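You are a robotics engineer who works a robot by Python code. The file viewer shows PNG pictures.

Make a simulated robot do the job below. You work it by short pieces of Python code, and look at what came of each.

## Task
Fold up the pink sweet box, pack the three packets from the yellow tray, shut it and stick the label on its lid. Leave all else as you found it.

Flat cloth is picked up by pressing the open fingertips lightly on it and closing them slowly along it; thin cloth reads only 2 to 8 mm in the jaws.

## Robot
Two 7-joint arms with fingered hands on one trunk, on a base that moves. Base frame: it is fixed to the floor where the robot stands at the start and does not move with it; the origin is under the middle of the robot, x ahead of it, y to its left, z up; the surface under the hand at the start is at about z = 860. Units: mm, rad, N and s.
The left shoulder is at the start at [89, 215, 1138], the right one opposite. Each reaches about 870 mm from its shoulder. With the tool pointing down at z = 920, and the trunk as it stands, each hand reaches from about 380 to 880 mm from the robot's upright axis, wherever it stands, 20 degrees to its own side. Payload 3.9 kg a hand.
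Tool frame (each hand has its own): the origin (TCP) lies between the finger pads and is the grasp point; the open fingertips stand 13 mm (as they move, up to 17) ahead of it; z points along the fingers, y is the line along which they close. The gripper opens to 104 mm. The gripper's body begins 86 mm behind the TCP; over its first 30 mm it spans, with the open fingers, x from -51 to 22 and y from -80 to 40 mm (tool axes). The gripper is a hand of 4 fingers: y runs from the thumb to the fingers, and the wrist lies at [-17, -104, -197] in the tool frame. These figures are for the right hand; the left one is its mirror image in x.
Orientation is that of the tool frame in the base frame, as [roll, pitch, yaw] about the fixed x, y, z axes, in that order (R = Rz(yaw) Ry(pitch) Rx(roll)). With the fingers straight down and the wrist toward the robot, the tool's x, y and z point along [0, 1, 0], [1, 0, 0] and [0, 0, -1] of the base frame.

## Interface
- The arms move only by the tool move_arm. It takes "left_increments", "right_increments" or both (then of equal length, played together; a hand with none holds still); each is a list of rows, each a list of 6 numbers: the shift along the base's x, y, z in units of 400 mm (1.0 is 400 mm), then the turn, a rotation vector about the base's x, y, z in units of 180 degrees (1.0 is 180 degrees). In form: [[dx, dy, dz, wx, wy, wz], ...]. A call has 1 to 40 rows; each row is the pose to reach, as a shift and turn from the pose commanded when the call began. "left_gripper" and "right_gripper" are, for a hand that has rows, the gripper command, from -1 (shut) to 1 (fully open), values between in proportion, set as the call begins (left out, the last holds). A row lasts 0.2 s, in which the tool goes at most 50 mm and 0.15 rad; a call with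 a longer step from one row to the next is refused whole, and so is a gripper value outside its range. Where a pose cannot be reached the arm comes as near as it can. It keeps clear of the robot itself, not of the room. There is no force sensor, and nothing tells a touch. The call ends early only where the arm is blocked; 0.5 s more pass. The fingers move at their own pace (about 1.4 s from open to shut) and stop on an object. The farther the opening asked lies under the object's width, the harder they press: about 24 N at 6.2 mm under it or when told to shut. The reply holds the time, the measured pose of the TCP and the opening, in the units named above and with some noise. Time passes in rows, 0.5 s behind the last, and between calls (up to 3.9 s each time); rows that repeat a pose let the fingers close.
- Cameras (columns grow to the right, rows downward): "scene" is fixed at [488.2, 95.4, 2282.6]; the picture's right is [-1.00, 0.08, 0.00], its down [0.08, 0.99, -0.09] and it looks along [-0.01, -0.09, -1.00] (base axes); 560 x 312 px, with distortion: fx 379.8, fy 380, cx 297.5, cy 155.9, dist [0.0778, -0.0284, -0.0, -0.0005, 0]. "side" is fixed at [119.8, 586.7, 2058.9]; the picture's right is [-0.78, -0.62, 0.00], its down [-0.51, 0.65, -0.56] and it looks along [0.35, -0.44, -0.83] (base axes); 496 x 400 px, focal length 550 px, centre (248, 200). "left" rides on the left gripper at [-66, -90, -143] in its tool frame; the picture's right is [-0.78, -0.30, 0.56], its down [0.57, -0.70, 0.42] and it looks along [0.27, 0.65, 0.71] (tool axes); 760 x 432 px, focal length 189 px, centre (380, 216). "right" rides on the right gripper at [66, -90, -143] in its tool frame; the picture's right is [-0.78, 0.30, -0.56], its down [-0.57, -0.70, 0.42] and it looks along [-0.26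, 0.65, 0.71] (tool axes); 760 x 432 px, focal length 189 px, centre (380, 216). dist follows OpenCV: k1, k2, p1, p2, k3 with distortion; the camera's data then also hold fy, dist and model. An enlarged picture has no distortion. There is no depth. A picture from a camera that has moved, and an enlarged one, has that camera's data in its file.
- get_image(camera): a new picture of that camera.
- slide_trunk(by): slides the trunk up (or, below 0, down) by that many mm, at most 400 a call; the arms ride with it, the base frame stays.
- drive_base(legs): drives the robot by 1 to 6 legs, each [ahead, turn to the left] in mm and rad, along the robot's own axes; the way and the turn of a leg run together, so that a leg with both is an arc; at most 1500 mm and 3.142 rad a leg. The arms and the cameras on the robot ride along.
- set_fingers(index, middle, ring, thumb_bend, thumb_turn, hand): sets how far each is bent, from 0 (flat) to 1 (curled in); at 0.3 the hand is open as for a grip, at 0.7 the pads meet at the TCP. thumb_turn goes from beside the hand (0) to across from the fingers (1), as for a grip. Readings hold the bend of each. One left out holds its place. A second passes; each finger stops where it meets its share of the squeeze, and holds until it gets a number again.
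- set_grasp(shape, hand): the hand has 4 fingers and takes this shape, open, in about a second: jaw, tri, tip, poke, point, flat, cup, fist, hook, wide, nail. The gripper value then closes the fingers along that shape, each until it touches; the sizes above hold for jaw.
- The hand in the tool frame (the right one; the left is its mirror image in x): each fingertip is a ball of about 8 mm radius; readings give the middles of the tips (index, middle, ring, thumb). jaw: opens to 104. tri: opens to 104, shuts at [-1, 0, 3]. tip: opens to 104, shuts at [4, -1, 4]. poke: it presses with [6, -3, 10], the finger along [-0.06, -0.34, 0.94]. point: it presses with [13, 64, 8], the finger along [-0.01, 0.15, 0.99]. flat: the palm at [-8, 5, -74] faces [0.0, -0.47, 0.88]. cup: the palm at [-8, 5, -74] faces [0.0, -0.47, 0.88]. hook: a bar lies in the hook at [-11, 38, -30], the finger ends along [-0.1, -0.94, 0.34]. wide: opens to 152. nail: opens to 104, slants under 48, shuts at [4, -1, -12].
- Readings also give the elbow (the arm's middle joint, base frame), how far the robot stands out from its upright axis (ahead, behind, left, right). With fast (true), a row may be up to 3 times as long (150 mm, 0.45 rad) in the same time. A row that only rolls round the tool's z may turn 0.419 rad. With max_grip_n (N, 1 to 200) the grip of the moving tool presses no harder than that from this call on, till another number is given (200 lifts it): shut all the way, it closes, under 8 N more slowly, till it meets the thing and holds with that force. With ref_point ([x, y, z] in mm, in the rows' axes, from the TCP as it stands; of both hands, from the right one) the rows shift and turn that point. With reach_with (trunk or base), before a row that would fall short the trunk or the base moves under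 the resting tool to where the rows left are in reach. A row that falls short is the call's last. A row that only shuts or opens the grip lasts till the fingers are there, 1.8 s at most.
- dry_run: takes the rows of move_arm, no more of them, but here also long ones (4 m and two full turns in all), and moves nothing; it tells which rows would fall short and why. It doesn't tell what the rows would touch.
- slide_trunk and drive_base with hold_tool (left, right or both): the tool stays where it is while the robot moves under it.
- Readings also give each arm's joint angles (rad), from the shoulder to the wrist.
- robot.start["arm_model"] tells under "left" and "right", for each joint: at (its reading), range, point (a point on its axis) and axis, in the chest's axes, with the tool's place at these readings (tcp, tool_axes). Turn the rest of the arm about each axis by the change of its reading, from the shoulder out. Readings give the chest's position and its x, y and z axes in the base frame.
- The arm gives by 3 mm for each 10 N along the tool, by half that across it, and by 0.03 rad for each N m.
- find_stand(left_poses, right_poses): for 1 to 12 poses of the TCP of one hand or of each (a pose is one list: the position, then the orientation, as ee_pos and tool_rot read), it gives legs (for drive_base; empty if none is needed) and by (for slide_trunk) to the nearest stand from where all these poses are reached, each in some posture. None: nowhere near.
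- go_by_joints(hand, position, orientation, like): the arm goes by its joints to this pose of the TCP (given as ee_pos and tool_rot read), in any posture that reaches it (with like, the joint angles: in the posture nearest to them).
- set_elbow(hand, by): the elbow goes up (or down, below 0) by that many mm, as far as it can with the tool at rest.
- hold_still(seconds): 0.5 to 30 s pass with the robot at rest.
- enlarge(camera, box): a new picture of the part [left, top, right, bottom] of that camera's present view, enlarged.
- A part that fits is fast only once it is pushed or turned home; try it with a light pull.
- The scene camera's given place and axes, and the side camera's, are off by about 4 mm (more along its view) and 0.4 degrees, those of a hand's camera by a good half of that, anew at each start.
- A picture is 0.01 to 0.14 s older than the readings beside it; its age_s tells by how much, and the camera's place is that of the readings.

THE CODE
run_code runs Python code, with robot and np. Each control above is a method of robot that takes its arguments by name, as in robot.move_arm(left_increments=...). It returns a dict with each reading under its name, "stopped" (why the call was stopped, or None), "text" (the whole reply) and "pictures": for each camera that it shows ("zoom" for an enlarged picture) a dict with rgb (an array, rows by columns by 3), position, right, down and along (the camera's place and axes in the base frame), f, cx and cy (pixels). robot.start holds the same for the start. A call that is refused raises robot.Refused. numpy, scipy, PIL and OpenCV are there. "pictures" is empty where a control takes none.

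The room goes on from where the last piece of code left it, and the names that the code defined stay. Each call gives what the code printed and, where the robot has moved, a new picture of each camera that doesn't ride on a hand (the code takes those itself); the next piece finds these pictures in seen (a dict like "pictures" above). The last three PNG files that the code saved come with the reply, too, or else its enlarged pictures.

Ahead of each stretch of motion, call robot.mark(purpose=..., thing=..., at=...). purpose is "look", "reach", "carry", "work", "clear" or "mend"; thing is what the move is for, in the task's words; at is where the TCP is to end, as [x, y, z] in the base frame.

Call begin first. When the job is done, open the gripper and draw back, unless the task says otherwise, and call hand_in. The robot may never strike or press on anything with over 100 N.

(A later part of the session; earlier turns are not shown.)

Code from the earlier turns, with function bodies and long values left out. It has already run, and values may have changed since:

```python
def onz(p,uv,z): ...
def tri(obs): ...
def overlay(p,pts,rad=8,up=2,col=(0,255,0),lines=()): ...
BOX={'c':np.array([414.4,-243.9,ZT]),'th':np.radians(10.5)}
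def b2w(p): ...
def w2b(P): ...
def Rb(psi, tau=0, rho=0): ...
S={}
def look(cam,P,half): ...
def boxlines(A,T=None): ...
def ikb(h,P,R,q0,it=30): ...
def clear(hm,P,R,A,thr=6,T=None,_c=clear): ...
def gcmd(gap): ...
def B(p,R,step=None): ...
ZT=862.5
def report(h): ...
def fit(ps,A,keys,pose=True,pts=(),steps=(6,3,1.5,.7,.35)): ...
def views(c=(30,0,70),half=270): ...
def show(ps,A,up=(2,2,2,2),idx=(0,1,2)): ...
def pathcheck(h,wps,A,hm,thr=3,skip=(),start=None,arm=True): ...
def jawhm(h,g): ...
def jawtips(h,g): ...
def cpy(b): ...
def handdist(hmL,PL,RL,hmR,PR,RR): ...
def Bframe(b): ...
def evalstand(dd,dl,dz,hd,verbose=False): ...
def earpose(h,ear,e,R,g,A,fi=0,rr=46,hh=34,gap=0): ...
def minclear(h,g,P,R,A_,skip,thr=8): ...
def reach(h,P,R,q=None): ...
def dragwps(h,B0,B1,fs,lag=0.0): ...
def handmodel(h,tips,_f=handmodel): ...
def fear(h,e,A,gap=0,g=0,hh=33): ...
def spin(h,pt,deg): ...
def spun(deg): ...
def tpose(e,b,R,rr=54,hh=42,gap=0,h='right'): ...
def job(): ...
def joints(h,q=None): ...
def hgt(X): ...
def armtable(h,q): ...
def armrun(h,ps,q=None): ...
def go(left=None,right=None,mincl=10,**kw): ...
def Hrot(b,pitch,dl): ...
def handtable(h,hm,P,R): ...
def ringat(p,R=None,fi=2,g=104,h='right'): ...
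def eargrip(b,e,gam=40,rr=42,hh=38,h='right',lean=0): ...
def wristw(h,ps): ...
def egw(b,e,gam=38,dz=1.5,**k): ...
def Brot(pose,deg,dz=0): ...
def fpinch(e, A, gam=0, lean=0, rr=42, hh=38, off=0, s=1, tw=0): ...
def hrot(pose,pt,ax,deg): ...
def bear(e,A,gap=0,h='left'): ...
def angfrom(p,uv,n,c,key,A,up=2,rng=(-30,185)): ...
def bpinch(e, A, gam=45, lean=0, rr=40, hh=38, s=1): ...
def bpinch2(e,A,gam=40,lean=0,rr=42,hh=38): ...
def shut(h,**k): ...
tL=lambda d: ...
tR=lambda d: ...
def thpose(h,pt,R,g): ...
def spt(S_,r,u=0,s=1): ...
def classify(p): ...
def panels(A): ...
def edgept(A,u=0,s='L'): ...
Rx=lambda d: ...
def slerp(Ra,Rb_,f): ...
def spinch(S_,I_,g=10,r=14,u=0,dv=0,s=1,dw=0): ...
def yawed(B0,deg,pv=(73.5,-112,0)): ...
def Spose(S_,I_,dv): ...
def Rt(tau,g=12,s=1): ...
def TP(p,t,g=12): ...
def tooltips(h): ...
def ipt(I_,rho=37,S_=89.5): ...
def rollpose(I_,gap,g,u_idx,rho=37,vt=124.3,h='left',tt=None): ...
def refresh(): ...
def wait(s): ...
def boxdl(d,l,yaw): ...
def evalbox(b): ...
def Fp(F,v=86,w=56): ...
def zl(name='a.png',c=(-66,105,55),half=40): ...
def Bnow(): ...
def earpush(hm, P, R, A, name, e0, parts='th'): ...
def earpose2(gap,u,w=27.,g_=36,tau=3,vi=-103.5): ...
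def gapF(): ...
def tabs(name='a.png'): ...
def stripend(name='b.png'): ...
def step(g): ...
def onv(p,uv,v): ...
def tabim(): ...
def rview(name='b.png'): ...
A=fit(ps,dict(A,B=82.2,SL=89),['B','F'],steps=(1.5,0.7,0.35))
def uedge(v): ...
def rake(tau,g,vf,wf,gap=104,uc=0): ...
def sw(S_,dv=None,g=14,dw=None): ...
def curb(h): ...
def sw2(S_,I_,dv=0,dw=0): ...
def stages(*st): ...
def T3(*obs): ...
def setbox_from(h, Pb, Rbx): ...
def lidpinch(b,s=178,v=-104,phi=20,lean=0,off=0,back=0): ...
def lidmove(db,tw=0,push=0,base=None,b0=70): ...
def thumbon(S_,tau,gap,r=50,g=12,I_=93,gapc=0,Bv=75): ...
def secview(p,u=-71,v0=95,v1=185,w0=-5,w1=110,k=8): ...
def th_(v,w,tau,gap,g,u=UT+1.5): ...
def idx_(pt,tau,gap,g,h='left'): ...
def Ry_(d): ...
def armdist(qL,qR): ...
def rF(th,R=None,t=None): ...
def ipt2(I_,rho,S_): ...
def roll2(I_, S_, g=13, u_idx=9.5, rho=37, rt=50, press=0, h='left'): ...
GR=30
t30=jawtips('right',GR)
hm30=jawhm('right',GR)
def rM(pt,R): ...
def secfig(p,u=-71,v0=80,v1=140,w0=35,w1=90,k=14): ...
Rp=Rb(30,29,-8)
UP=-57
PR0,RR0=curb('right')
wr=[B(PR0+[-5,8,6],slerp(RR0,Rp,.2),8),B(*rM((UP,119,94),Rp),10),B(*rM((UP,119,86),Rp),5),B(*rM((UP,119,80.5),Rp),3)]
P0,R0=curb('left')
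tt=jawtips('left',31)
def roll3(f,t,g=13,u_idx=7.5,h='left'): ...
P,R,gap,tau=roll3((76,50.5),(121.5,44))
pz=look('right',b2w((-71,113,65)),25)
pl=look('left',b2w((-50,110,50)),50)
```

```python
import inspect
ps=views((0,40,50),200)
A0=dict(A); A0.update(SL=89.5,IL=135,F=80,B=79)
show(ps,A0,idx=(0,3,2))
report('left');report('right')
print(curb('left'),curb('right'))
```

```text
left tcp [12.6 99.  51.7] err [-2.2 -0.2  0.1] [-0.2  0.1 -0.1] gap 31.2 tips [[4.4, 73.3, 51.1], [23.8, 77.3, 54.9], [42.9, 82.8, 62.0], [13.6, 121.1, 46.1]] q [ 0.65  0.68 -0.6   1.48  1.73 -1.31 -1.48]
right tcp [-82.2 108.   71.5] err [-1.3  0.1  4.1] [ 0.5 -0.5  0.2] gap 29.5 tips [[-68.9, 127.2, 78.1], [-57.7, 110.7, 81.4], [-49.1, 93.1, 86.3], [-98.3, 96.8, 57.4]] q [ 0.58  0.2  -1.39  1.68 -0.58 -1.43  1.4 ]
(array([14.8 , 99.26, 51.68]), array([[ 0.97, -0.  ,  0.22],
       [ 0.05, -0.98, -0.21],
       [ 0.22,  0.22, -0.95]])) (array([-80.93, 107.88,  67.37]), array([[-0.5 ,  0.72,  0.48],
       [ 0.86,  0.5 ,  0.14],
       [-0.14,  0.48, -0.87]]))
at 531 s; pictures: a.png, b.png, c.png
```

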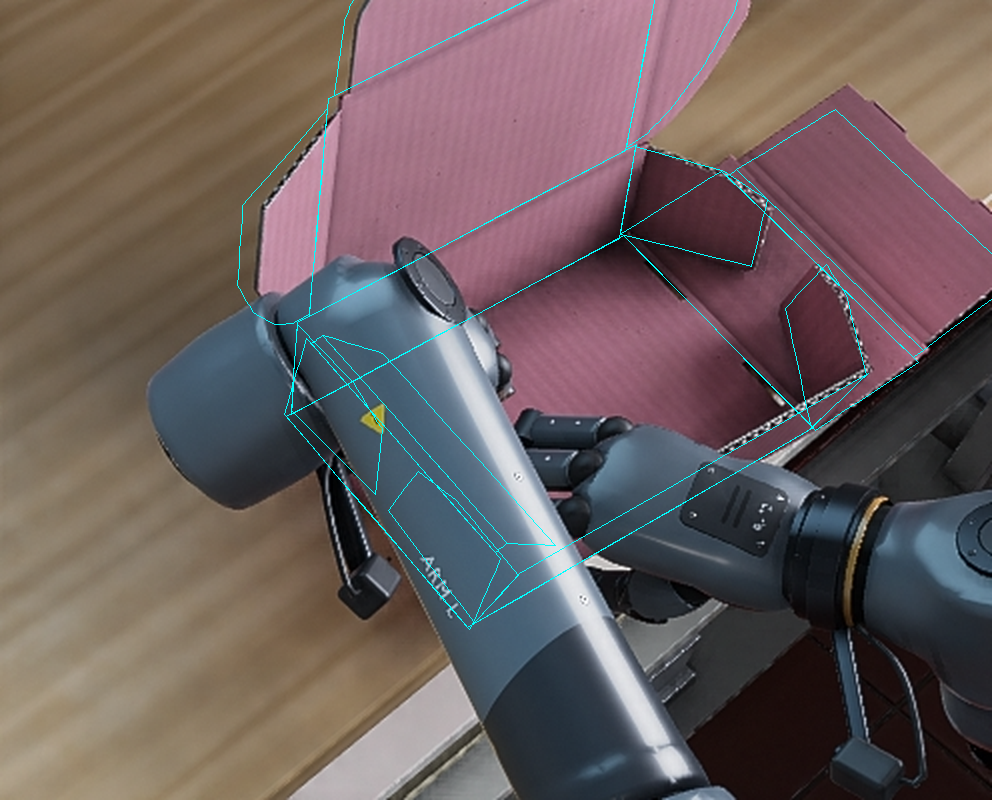

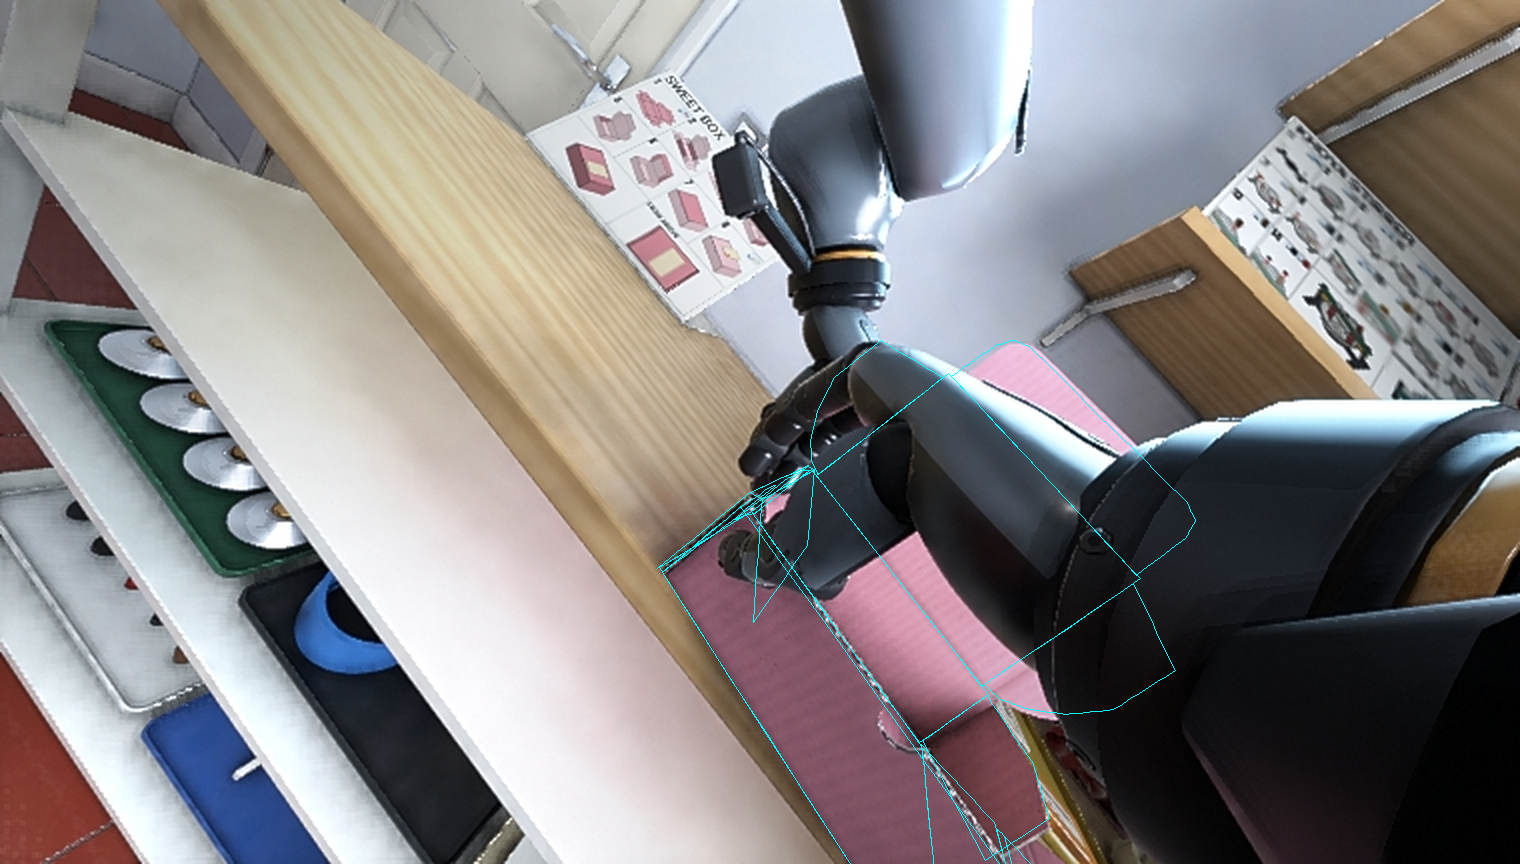

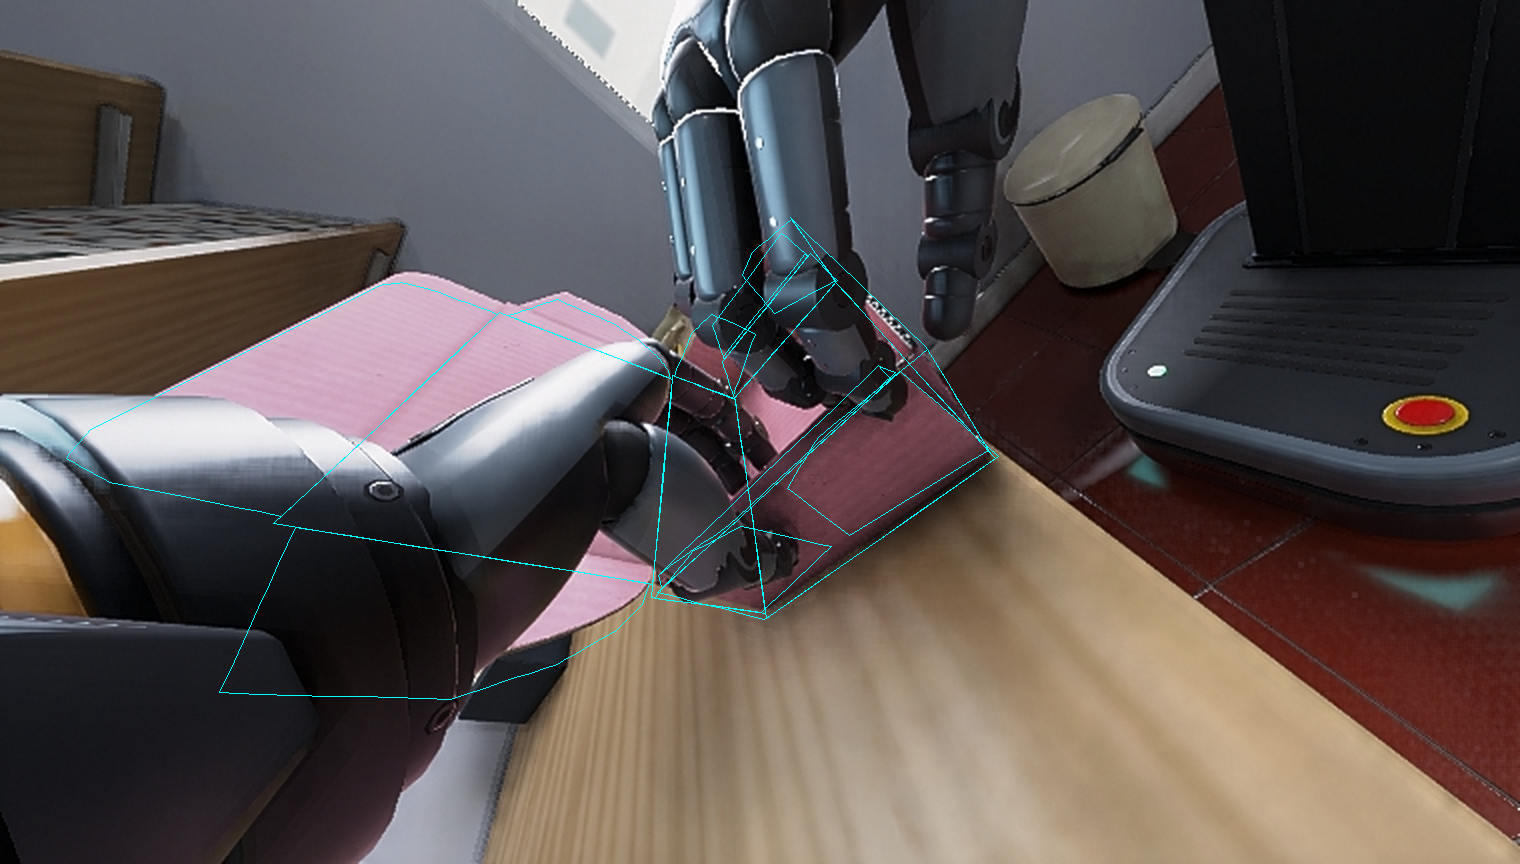

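```python
B0=cpy(BOX)
A1=fit(ps,dict(A0),['B','F','SR','eFR','eBR','lid'],pose=False)
print(A1)
p=look('right',b2w((-71,113,65)),30)
secfig(p).save('a.png')
from PIL import Image
Image.fromarray(p['rgb']).save('b.png')
p2=look('left',b2w((60,110,60)),40); Image.fromarray(p2['rgb']).save('c.png')
```

```text
{'B': 82.4, 'lid': -2.0, 'wL': 12, 'wR': 2.0, 'tuck': 0, 'SL': 89.5, 'SR': 21.0, 'F': 82.6, 'eFL': 88, 'eFR': 43.6, 'eBR': 56.1, 'eBL': 88, 'IL': 135, 'roll': 0, 'pitch': 0.0, 'IR': 4, 'rollL': 0} shift [0. 0. 0.] dth 0.0 edge u -57.4
{'B': 82.35000000000001, 'lid': -2.0, 'wL': 12, 'wR': 2.0, 'tuck': 0, 'SL': 89.5, 'SR': 21.0, 'F': 82.64999999999999, 'eFL': 88, 'eFR': 43.60000000000001, 'eBR': 56.050000000000004, 'eBL': 88, 'IL': 135, 'roll': 0, 'pitch': 0.0, 'IR': 4, 'rollL': 0}
at 531 s; pictures: a.png, b.png, c.png
```

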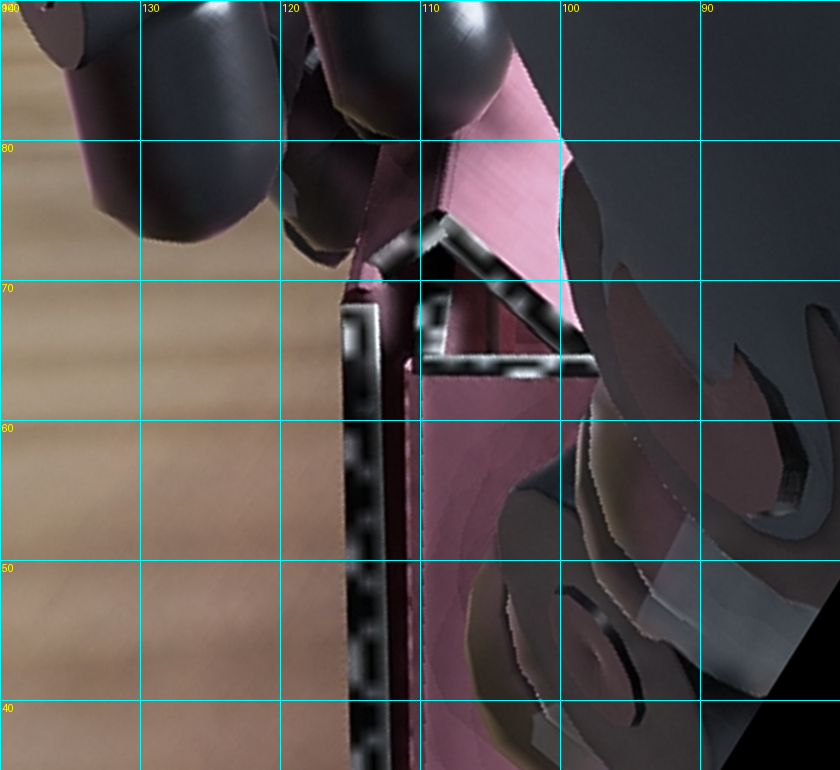

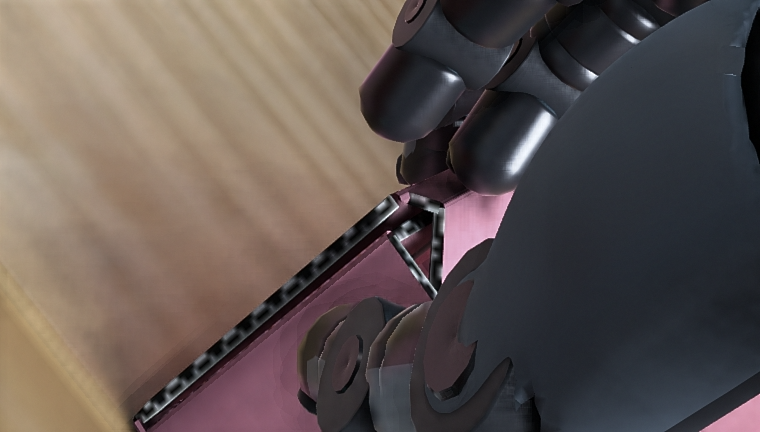

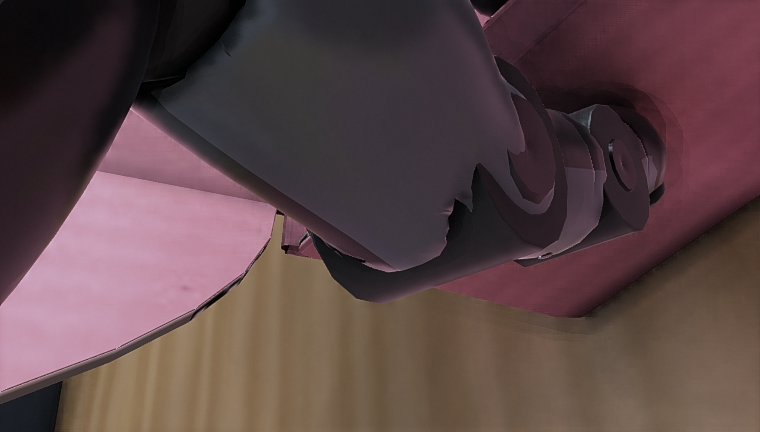

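```python
A.update(B=82,F=82,SL=89.5,IL=135)
for I in (135,145,150,155,160,166,172,178):
    P,R,gap,tau=roll2(I,89.5,13,7.5); print(I,ipt(I,37,89.5).round(1),P.round(1),gap,tau)
print(spt(89.5,50), spt(89.5,44))
print(gcmd)
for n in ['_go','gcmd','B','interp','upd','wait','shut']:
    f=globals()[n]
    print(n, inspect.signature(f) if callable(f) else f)
```

```text
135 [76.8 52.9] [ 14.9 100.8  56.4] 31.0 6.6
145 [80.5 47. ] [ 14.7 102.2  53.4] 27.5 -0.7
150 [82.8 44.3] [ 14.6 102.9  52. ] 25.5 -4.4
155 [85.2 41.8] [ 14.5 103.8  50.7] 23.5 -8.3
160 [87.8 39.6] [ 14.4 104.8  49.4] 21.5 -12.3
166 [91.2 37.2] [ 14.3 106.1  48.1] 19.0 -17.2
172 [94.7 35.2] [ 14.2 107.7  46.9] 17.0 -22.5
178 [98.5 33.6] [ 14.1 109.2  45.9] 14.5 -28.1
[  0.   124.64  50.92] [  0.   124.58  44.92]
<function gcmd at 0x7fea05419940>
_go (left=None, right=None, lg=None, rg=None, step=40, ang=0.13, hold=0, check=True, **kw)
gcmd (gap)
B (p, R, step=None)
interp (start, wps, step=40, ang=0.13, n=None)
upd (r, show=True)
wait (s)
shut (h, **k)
at 531 s; pictures: none, as the robot has not moved
```

```python
robot.mark(purpose='work',thing='left inner wall of the box',at=b2w((14,102,48)).tolist())
P,R,gap,tau=roll3((81,44),(121.5,41)); print(P,gap,tau)
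r=go(left=[B(P,R)],right=[B(*rM((-57,108,72),Rp)),B(*rM((-57,107.8,68),Rp),2)],lg=gcmd(gap),hold=1)
report('left');report('right')
p=look('right',b2w((-71,113,65)),30); secfig(p).save('a.png')
ps=views((0,40,50),200); show(ps,A,idx=(0,3)) if False else None
overlay(ps[0],[],up=2,lines=boxlines(A)).save('b.png')
```

```text
[ 14.53 101.41  46.91] 23.5 8.9
left arm over table 139 margin 0.72
right arm over table 587 margin 0.58
t 532.8 rows 5
left tcp [ 12.  102.8  48.1] err [-2.5  1.4  1.2] [-0.3 -0.1 -0.2] gap 23.1 tips [[3.2, 82.4, 45.2], [23.8, 83.2, 49.8], [42.6, 88.1, 57.4], [13.8, 120.2, 43.8]] q [ 0.66  0.69 -0.62  1.5   1.68 -1.29 -1.46]
right tcp [-82.8 107.6  70.3] err [-1.8  2.4 11. ] [ 0.9 -1.5  0.3] gap 30.2 tips [[-69.6, 126.8, 77.3], [-57.1, 111.7, 81.4], [-49.9, 92.7, 85.5], [-98.7, 96.6, 55.9]] q [ 0.58  0.21 -1.4   1.67 -0.6  -1.42  1.41]
left tcp [ 12.  102.8  48.1] err [-2.5  1.4  1.2] [-0.3 -0.1 -0.2] gap 23.1 tips [[3.2, 82.4, 45.2], [23.8, 83.2, 49.8], [42.6, 88.1, 57.4], [13.8, 120.2, 43.8]] q [ 0.66  0.69 -0.62  1.5   1.68 -1.29 -1.46]
right tcp [-82.8 107.6  70.3] err [-1.8  2.4 11. ] [ 0.9 -1.5  0.3] gap 30.2 tips [[-69.6, 126.8, 77.3], [-57.1, 111.7, 81.4], [-49.9, 92.7, 85.5], [-98.7, 96.6, 55.9]] q [ 0.58  0.21 -1.4   1.67 -0.6  -1.42  1.41]
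at 533 s; pictures: scene, side, a.png, b.png
```

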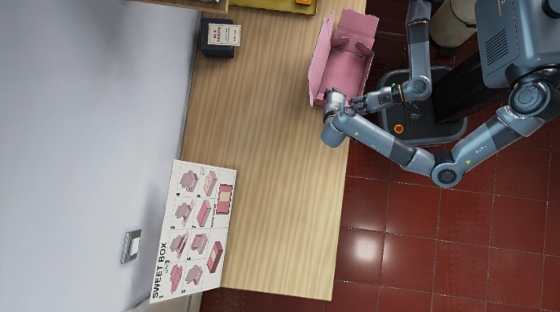

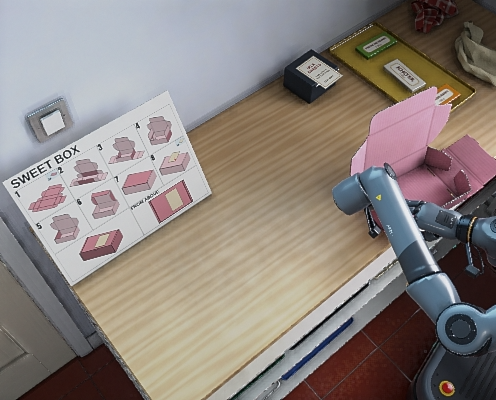

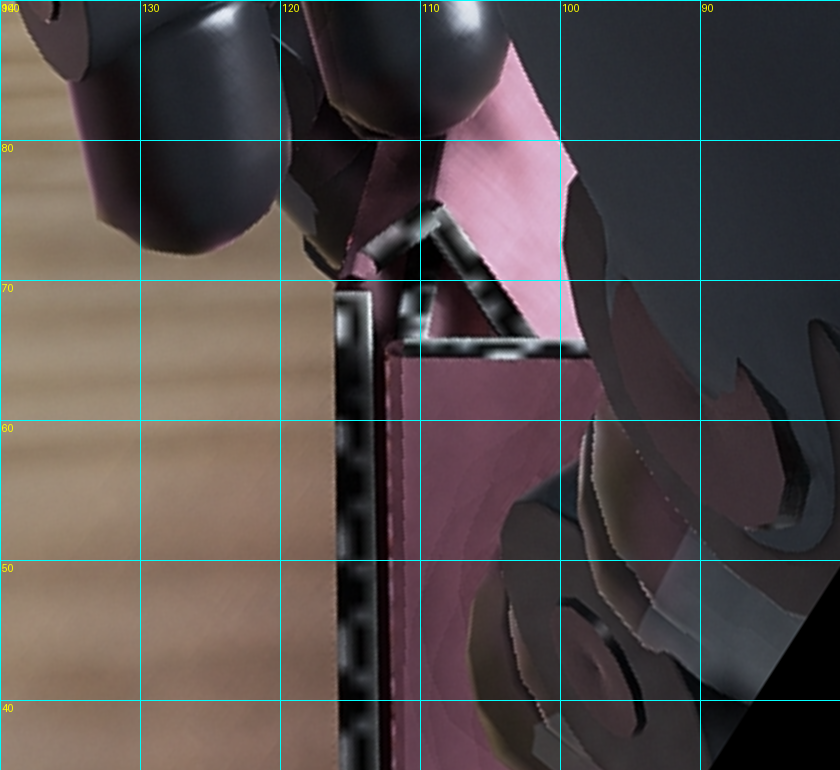

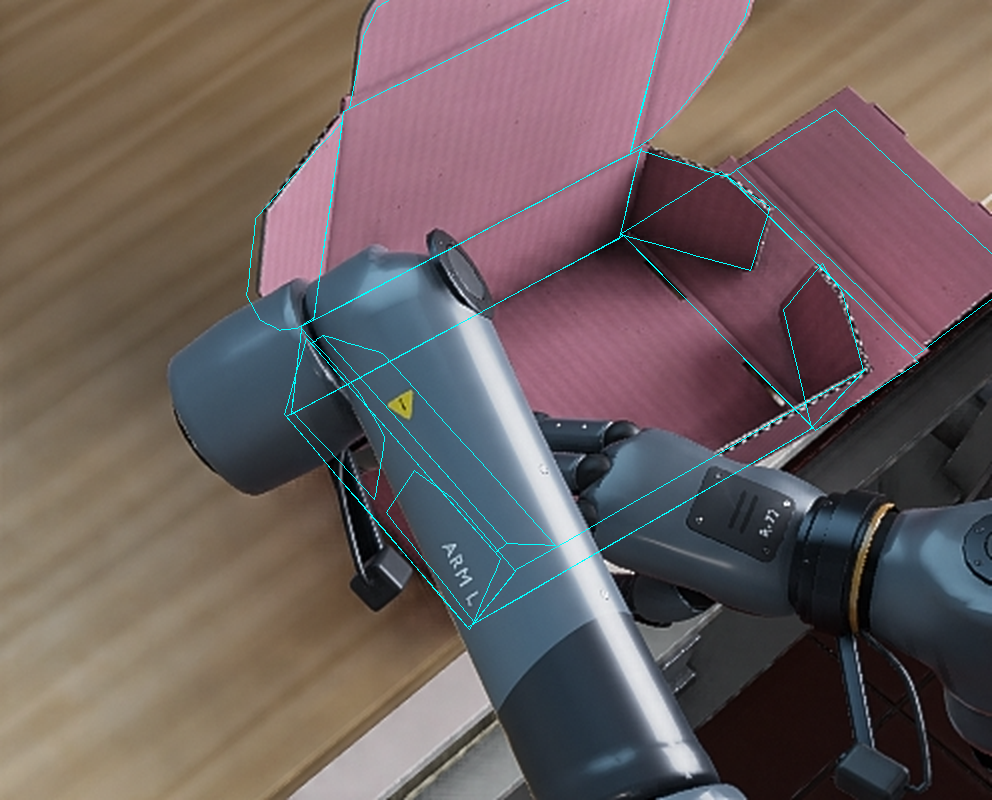

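```python
robot.mark(purpose='work',thing='left inner wall of the box',at=b2w((14,110,27)).tolist())
for f,t,rw in (((88,36),(121.5,34),75),((94.5,30),(121.5,28),None)):
    P,R,gap,tau=roll3(f,t); print(P.round(1),gap,tau)
    r=go(left=[B(P,R,5)],right=[B(*rM((-57,109,rw),Rp))] if rw else None,lg=gcmd(gap))
report('left');report('right')
p=look('right',b2w((-71,113,65)),30); secfig(p).save('a.png')
p=look('right',b2w((-30,100,40)),110); Image.fromarray(p['rgb']).save('b.png')
```

```text
[ 14.2 104.9  39.4] 16.5 8.7
left arm over table 132 margin 0.72
right arm over table 594 margin 0.6
t 533.7 rows 2
left tcp [ 11.2 104.6  47.3] err [-3.  -0.3  8. ] [-0.9 -0.4 -0.3] gap 22.7 tips [[2.4, 84.2, 44.5], [23.0, 85.0, 49.2], [41.8, 89.9, 56.8], [12.0, 119.1, 43.7]] q [ 0.65  0.69 -0.62  1.5   1.68 -1.29 -1.47]
right tcp [-82.3 107.4  72.3] err [-1.4  1.   5.9] [ 0.6 -0.9  0.3] gap 28.5 tips [[-69.1, 126.6, 79.0], [-57.0, 110.4, 81.5], [-49.2, 92.6, 87.2], [-98.3, 96.2, 58.1]] q [ 0.58  0.21 -1.39  1.68 -0.59 -1.42  1.4 ]
[ 13.9 108.3  33.3] 10.0 10.3
left arm over table 123 margin 0.72
t 534.5 rows 2
left tcp [ 11.7 106.6  45.3] err [-2.2 -1.7 12. ] [-0.9 -0.7 -0.5] gap 22.7 tips [[3.1, 85.0, 44.4], [22.7, 86.7, 48.2], [41.2, 90.5, 55.7], [12.4, 120.3, 41.5]] q [ 0.65  0.68 -0.6   1.46  1.71 -1.31 -1.51]
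left tcp [ 11.7 106.6  45.3] err [-2.2 -1.7 12. ] [-0.9 -0.7 -0.5] gap 22.7 tips [[3.1, 85.0, 44.4], [22.7, 86.7, 48.2], [41.2, 90.5, 55.7], [12.4, 120.3, 41.5]] q [ 0.65  0.68 -0.6   1.46  1.71 -1.31 -1.51]
right tcp [-82.6 106.3  72.5] err [-1.7 -0.   6.2] [ 0.8 -0.8  0.3] gap 28.9 tips [[-69.4, 125.6, 79.3], [-60.1, 108.4, 81.6], [-49.5, 91.5, 87.4], [-98.7, 95.2, 58.4]] q [ 0.58  0.21 -1.39  1.68 -0.59 -1.42  1.4 ]
at 535 s; pictures: scene, side, a.png, b.png
```

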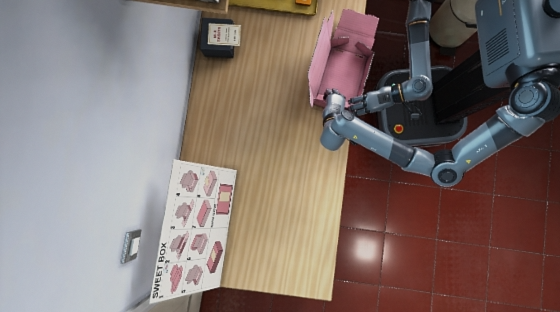

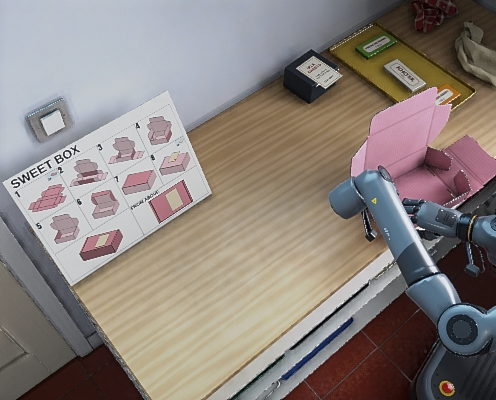

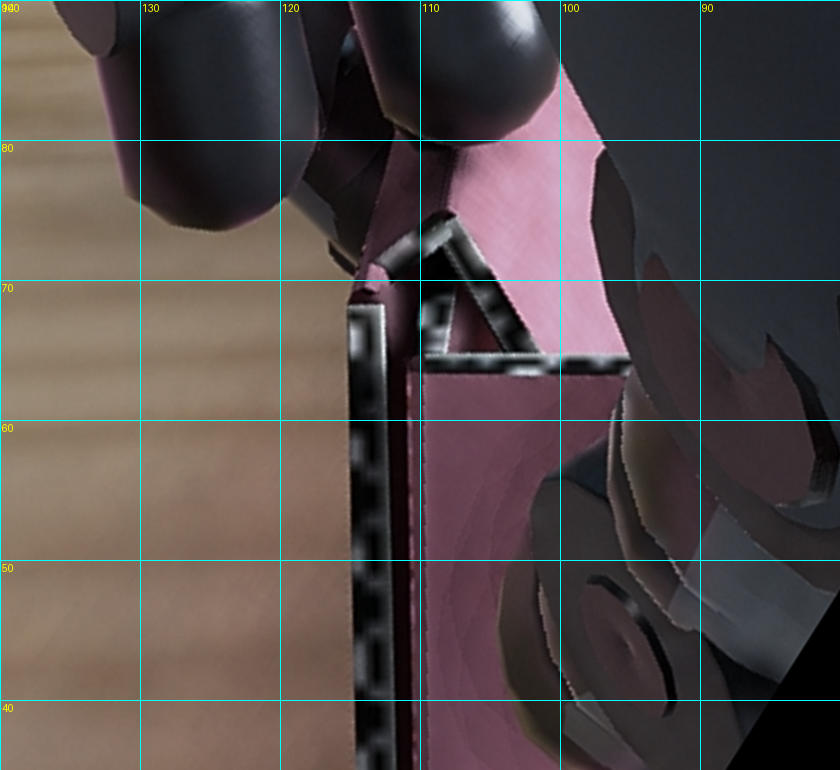

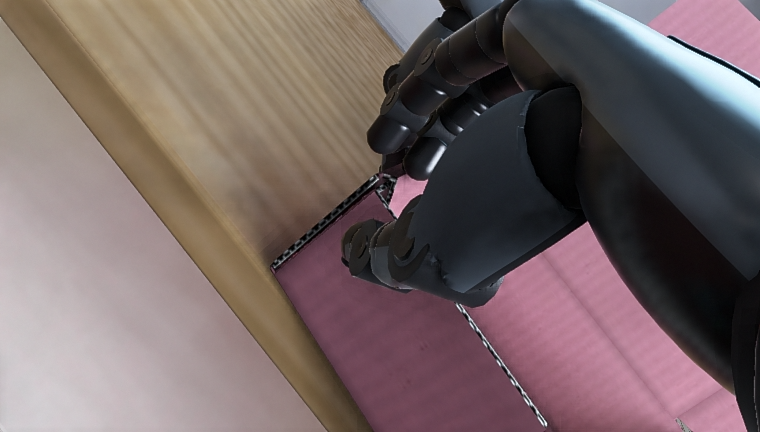

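```python
p=look('left',b2w((10,105,50)),90); Image.fromarray(p['rgb']).resize((1520,864)).save('a.png')
p=look('scene',b2w((10,80,50)),110); Image.fromarray(p['rgb']).resize((1120,624)).save('b.png')
p=look('right',b2w((-60,105,65)),20); Image.fromarray(p['rgb']).resize((1520,864)).save('c.png')
print({k:v for k,v in S.items() if k.startswith('left') })
```

```text
{'left_ee_pos': [332.5, -206.8, 908.4], 'left_tool_rot': [2.941, -0.235, -0.321], 'left_finger_gap': 22.7, 'left_shape': 'jaw', 'left_bend': [0.6, 0.61, 0.64, 0.63, 1.0], 'left_fingertips': [[-9.3, 21.1, 3.0], [10.7, 20.0, 3.7], [30.5, 17.5, 0.1], [0.3, -14.2, 1.2]], 'left_joint angles': [0.651, 0.681, -0.604, 1.463, 1.71, -1.306, -1.508], 'left_elbow': [31.8, 61.3, 1109.3], "left joints allow a turn about the tool's z of": [2.094, -1.396]}
at 535 s; pictures: a.png, b.png, c.png
```

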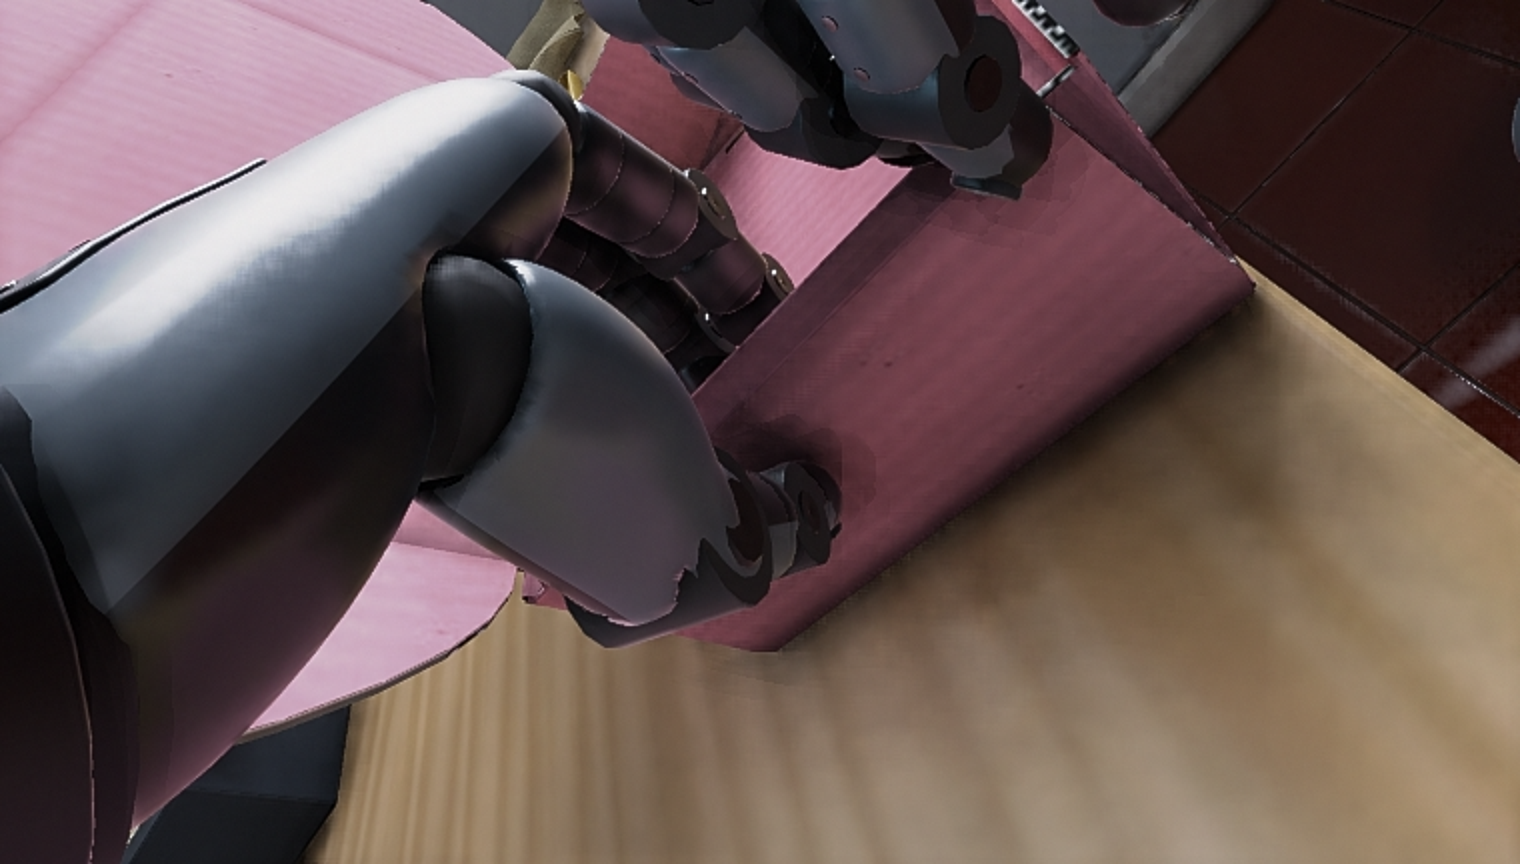

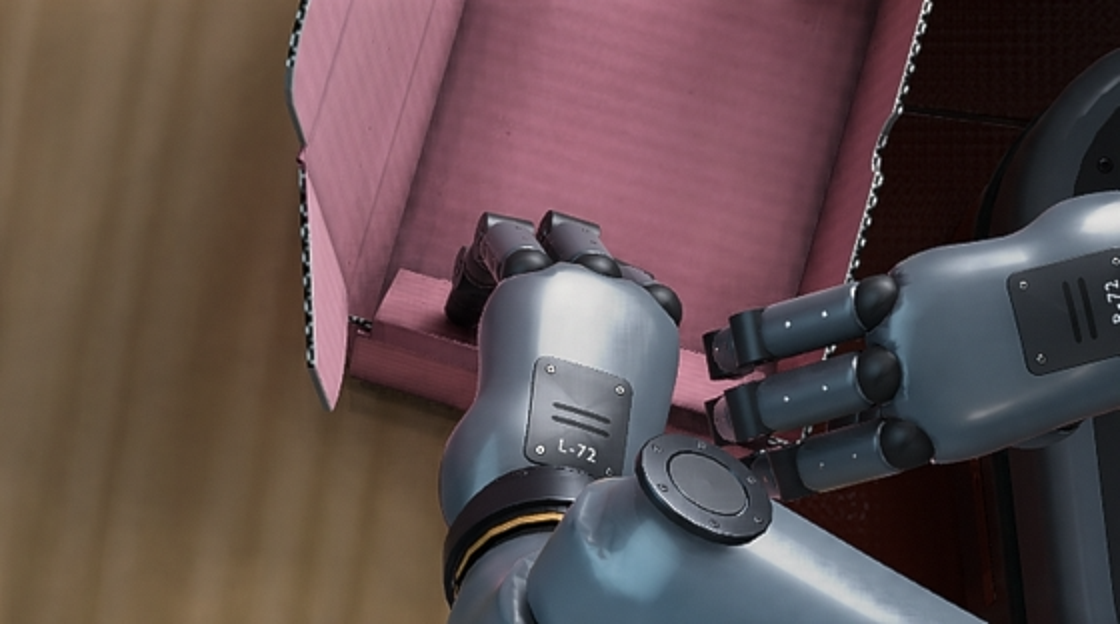

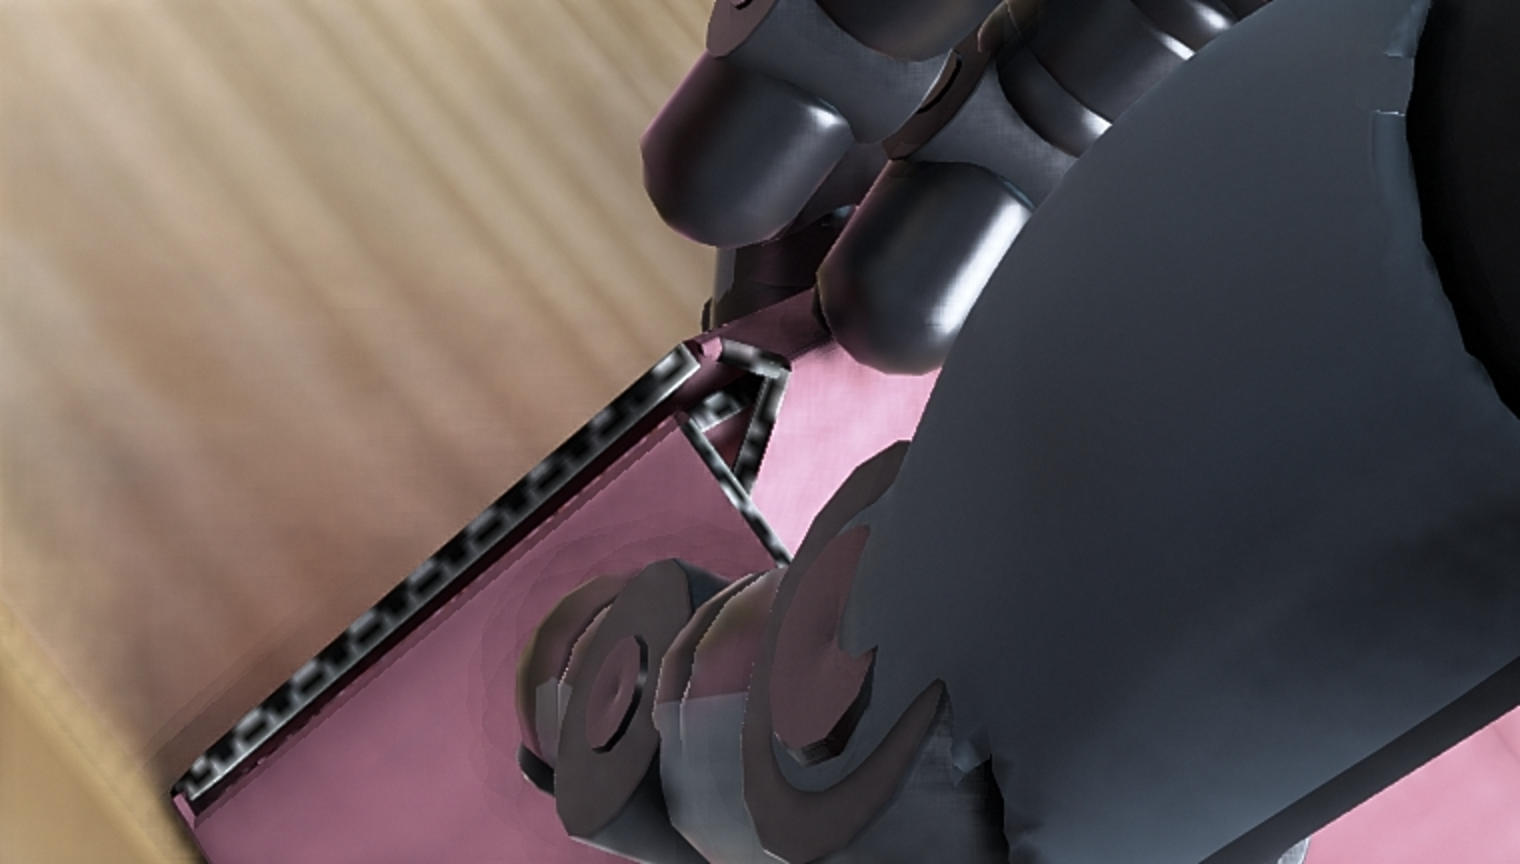

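```python
p=look('scene',b2w((10,80,50)),110)
print(p['rgb'].shape)
for px,ws in (((400,270),(12,18,24,30)),((372,335),(72,75)),((352,362),(69,)),((450,282),(12,18,24))):
    for w in ws: print(px,w,w2b(onz(p,np.array(px)*p['rgb'].shape[1]/1120,ZT+w)).round(1))
for I in (140,147,155,160): print(I,(108.3-66.2*np.sin(np.radians(180-I))).round(1),(73.3-66.2*np.cos(np.radians(180-I))).round(1))
overlay(p,[],up=3,lines=boxlines(dict(A,IL=150))).save('a.png')
```

```text
(312, 560, 3)
(400, 270) 12 [70.9 71.  12. ]
(400, 270) 18 [70.8 72.6 18. ]
(400, 270) 24 [70.7 74.1 24. ]
(400, 270) 30 [70.6 75.7 30. ]
(372, 335) 72 [ 73.4 111.6  72. ]
(372, 335) 75 [ 73.3 112.3  75. ]
(352, 362) 69 [ 77.5 121.9  69. ]
(450, 282) 12 [52.3 70.3 12. ]
(450, 282) 18 [52.3 71.9 18. ]
(450, 282) 24 [52.3 73.5 24. ]
140 65.7 22.6
147 72.2 17.8
155 80.3 13.3
160 85.7 11.1
at 535 s; pictures: a.png
```

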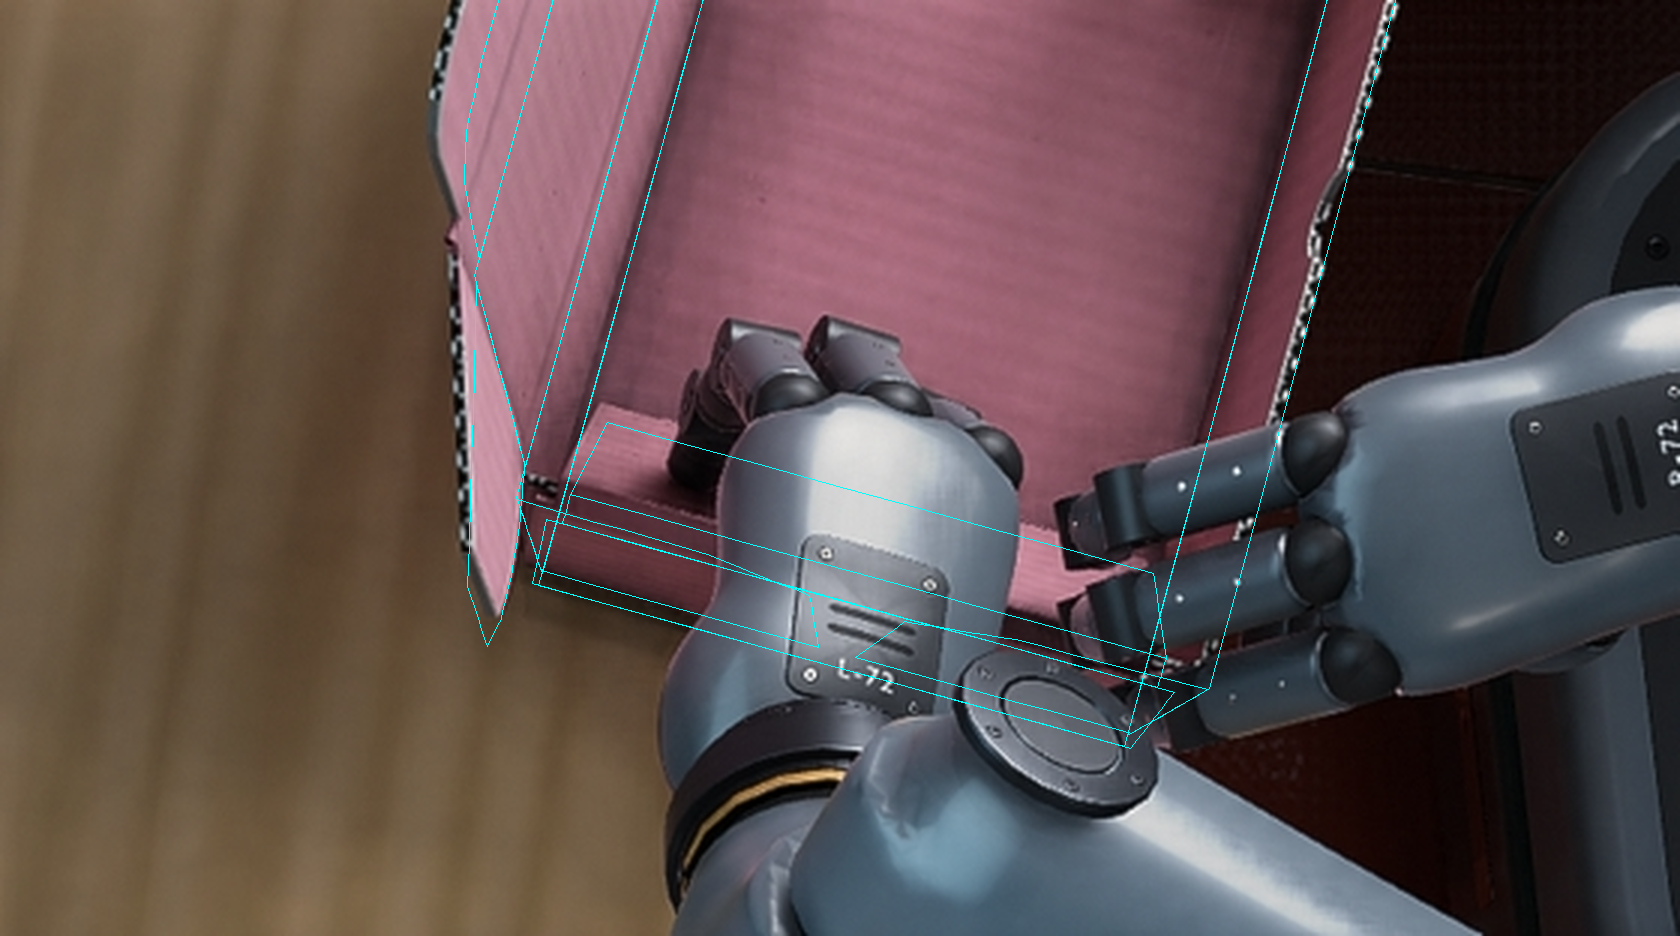

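```python
pS=look('side',b2w((0,-135,50)),90); pD=look('scene',b2w((0,-135,50)),90)
A2=dict(A,B=82.4,F=82.6,SR=18,eFR=58,eBR=56,IL=148)
overlay(pS,[],up=2,lines=boxlines(A2)).save('a.png'); overlay(pD,[],up=3,lines=boxlines(A2)).save('b.png')
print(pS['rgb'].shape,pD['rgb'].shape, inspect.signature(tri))
```

```text
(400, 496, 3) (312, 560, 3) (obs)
at 535 s; pictures: a.png, b.png
```

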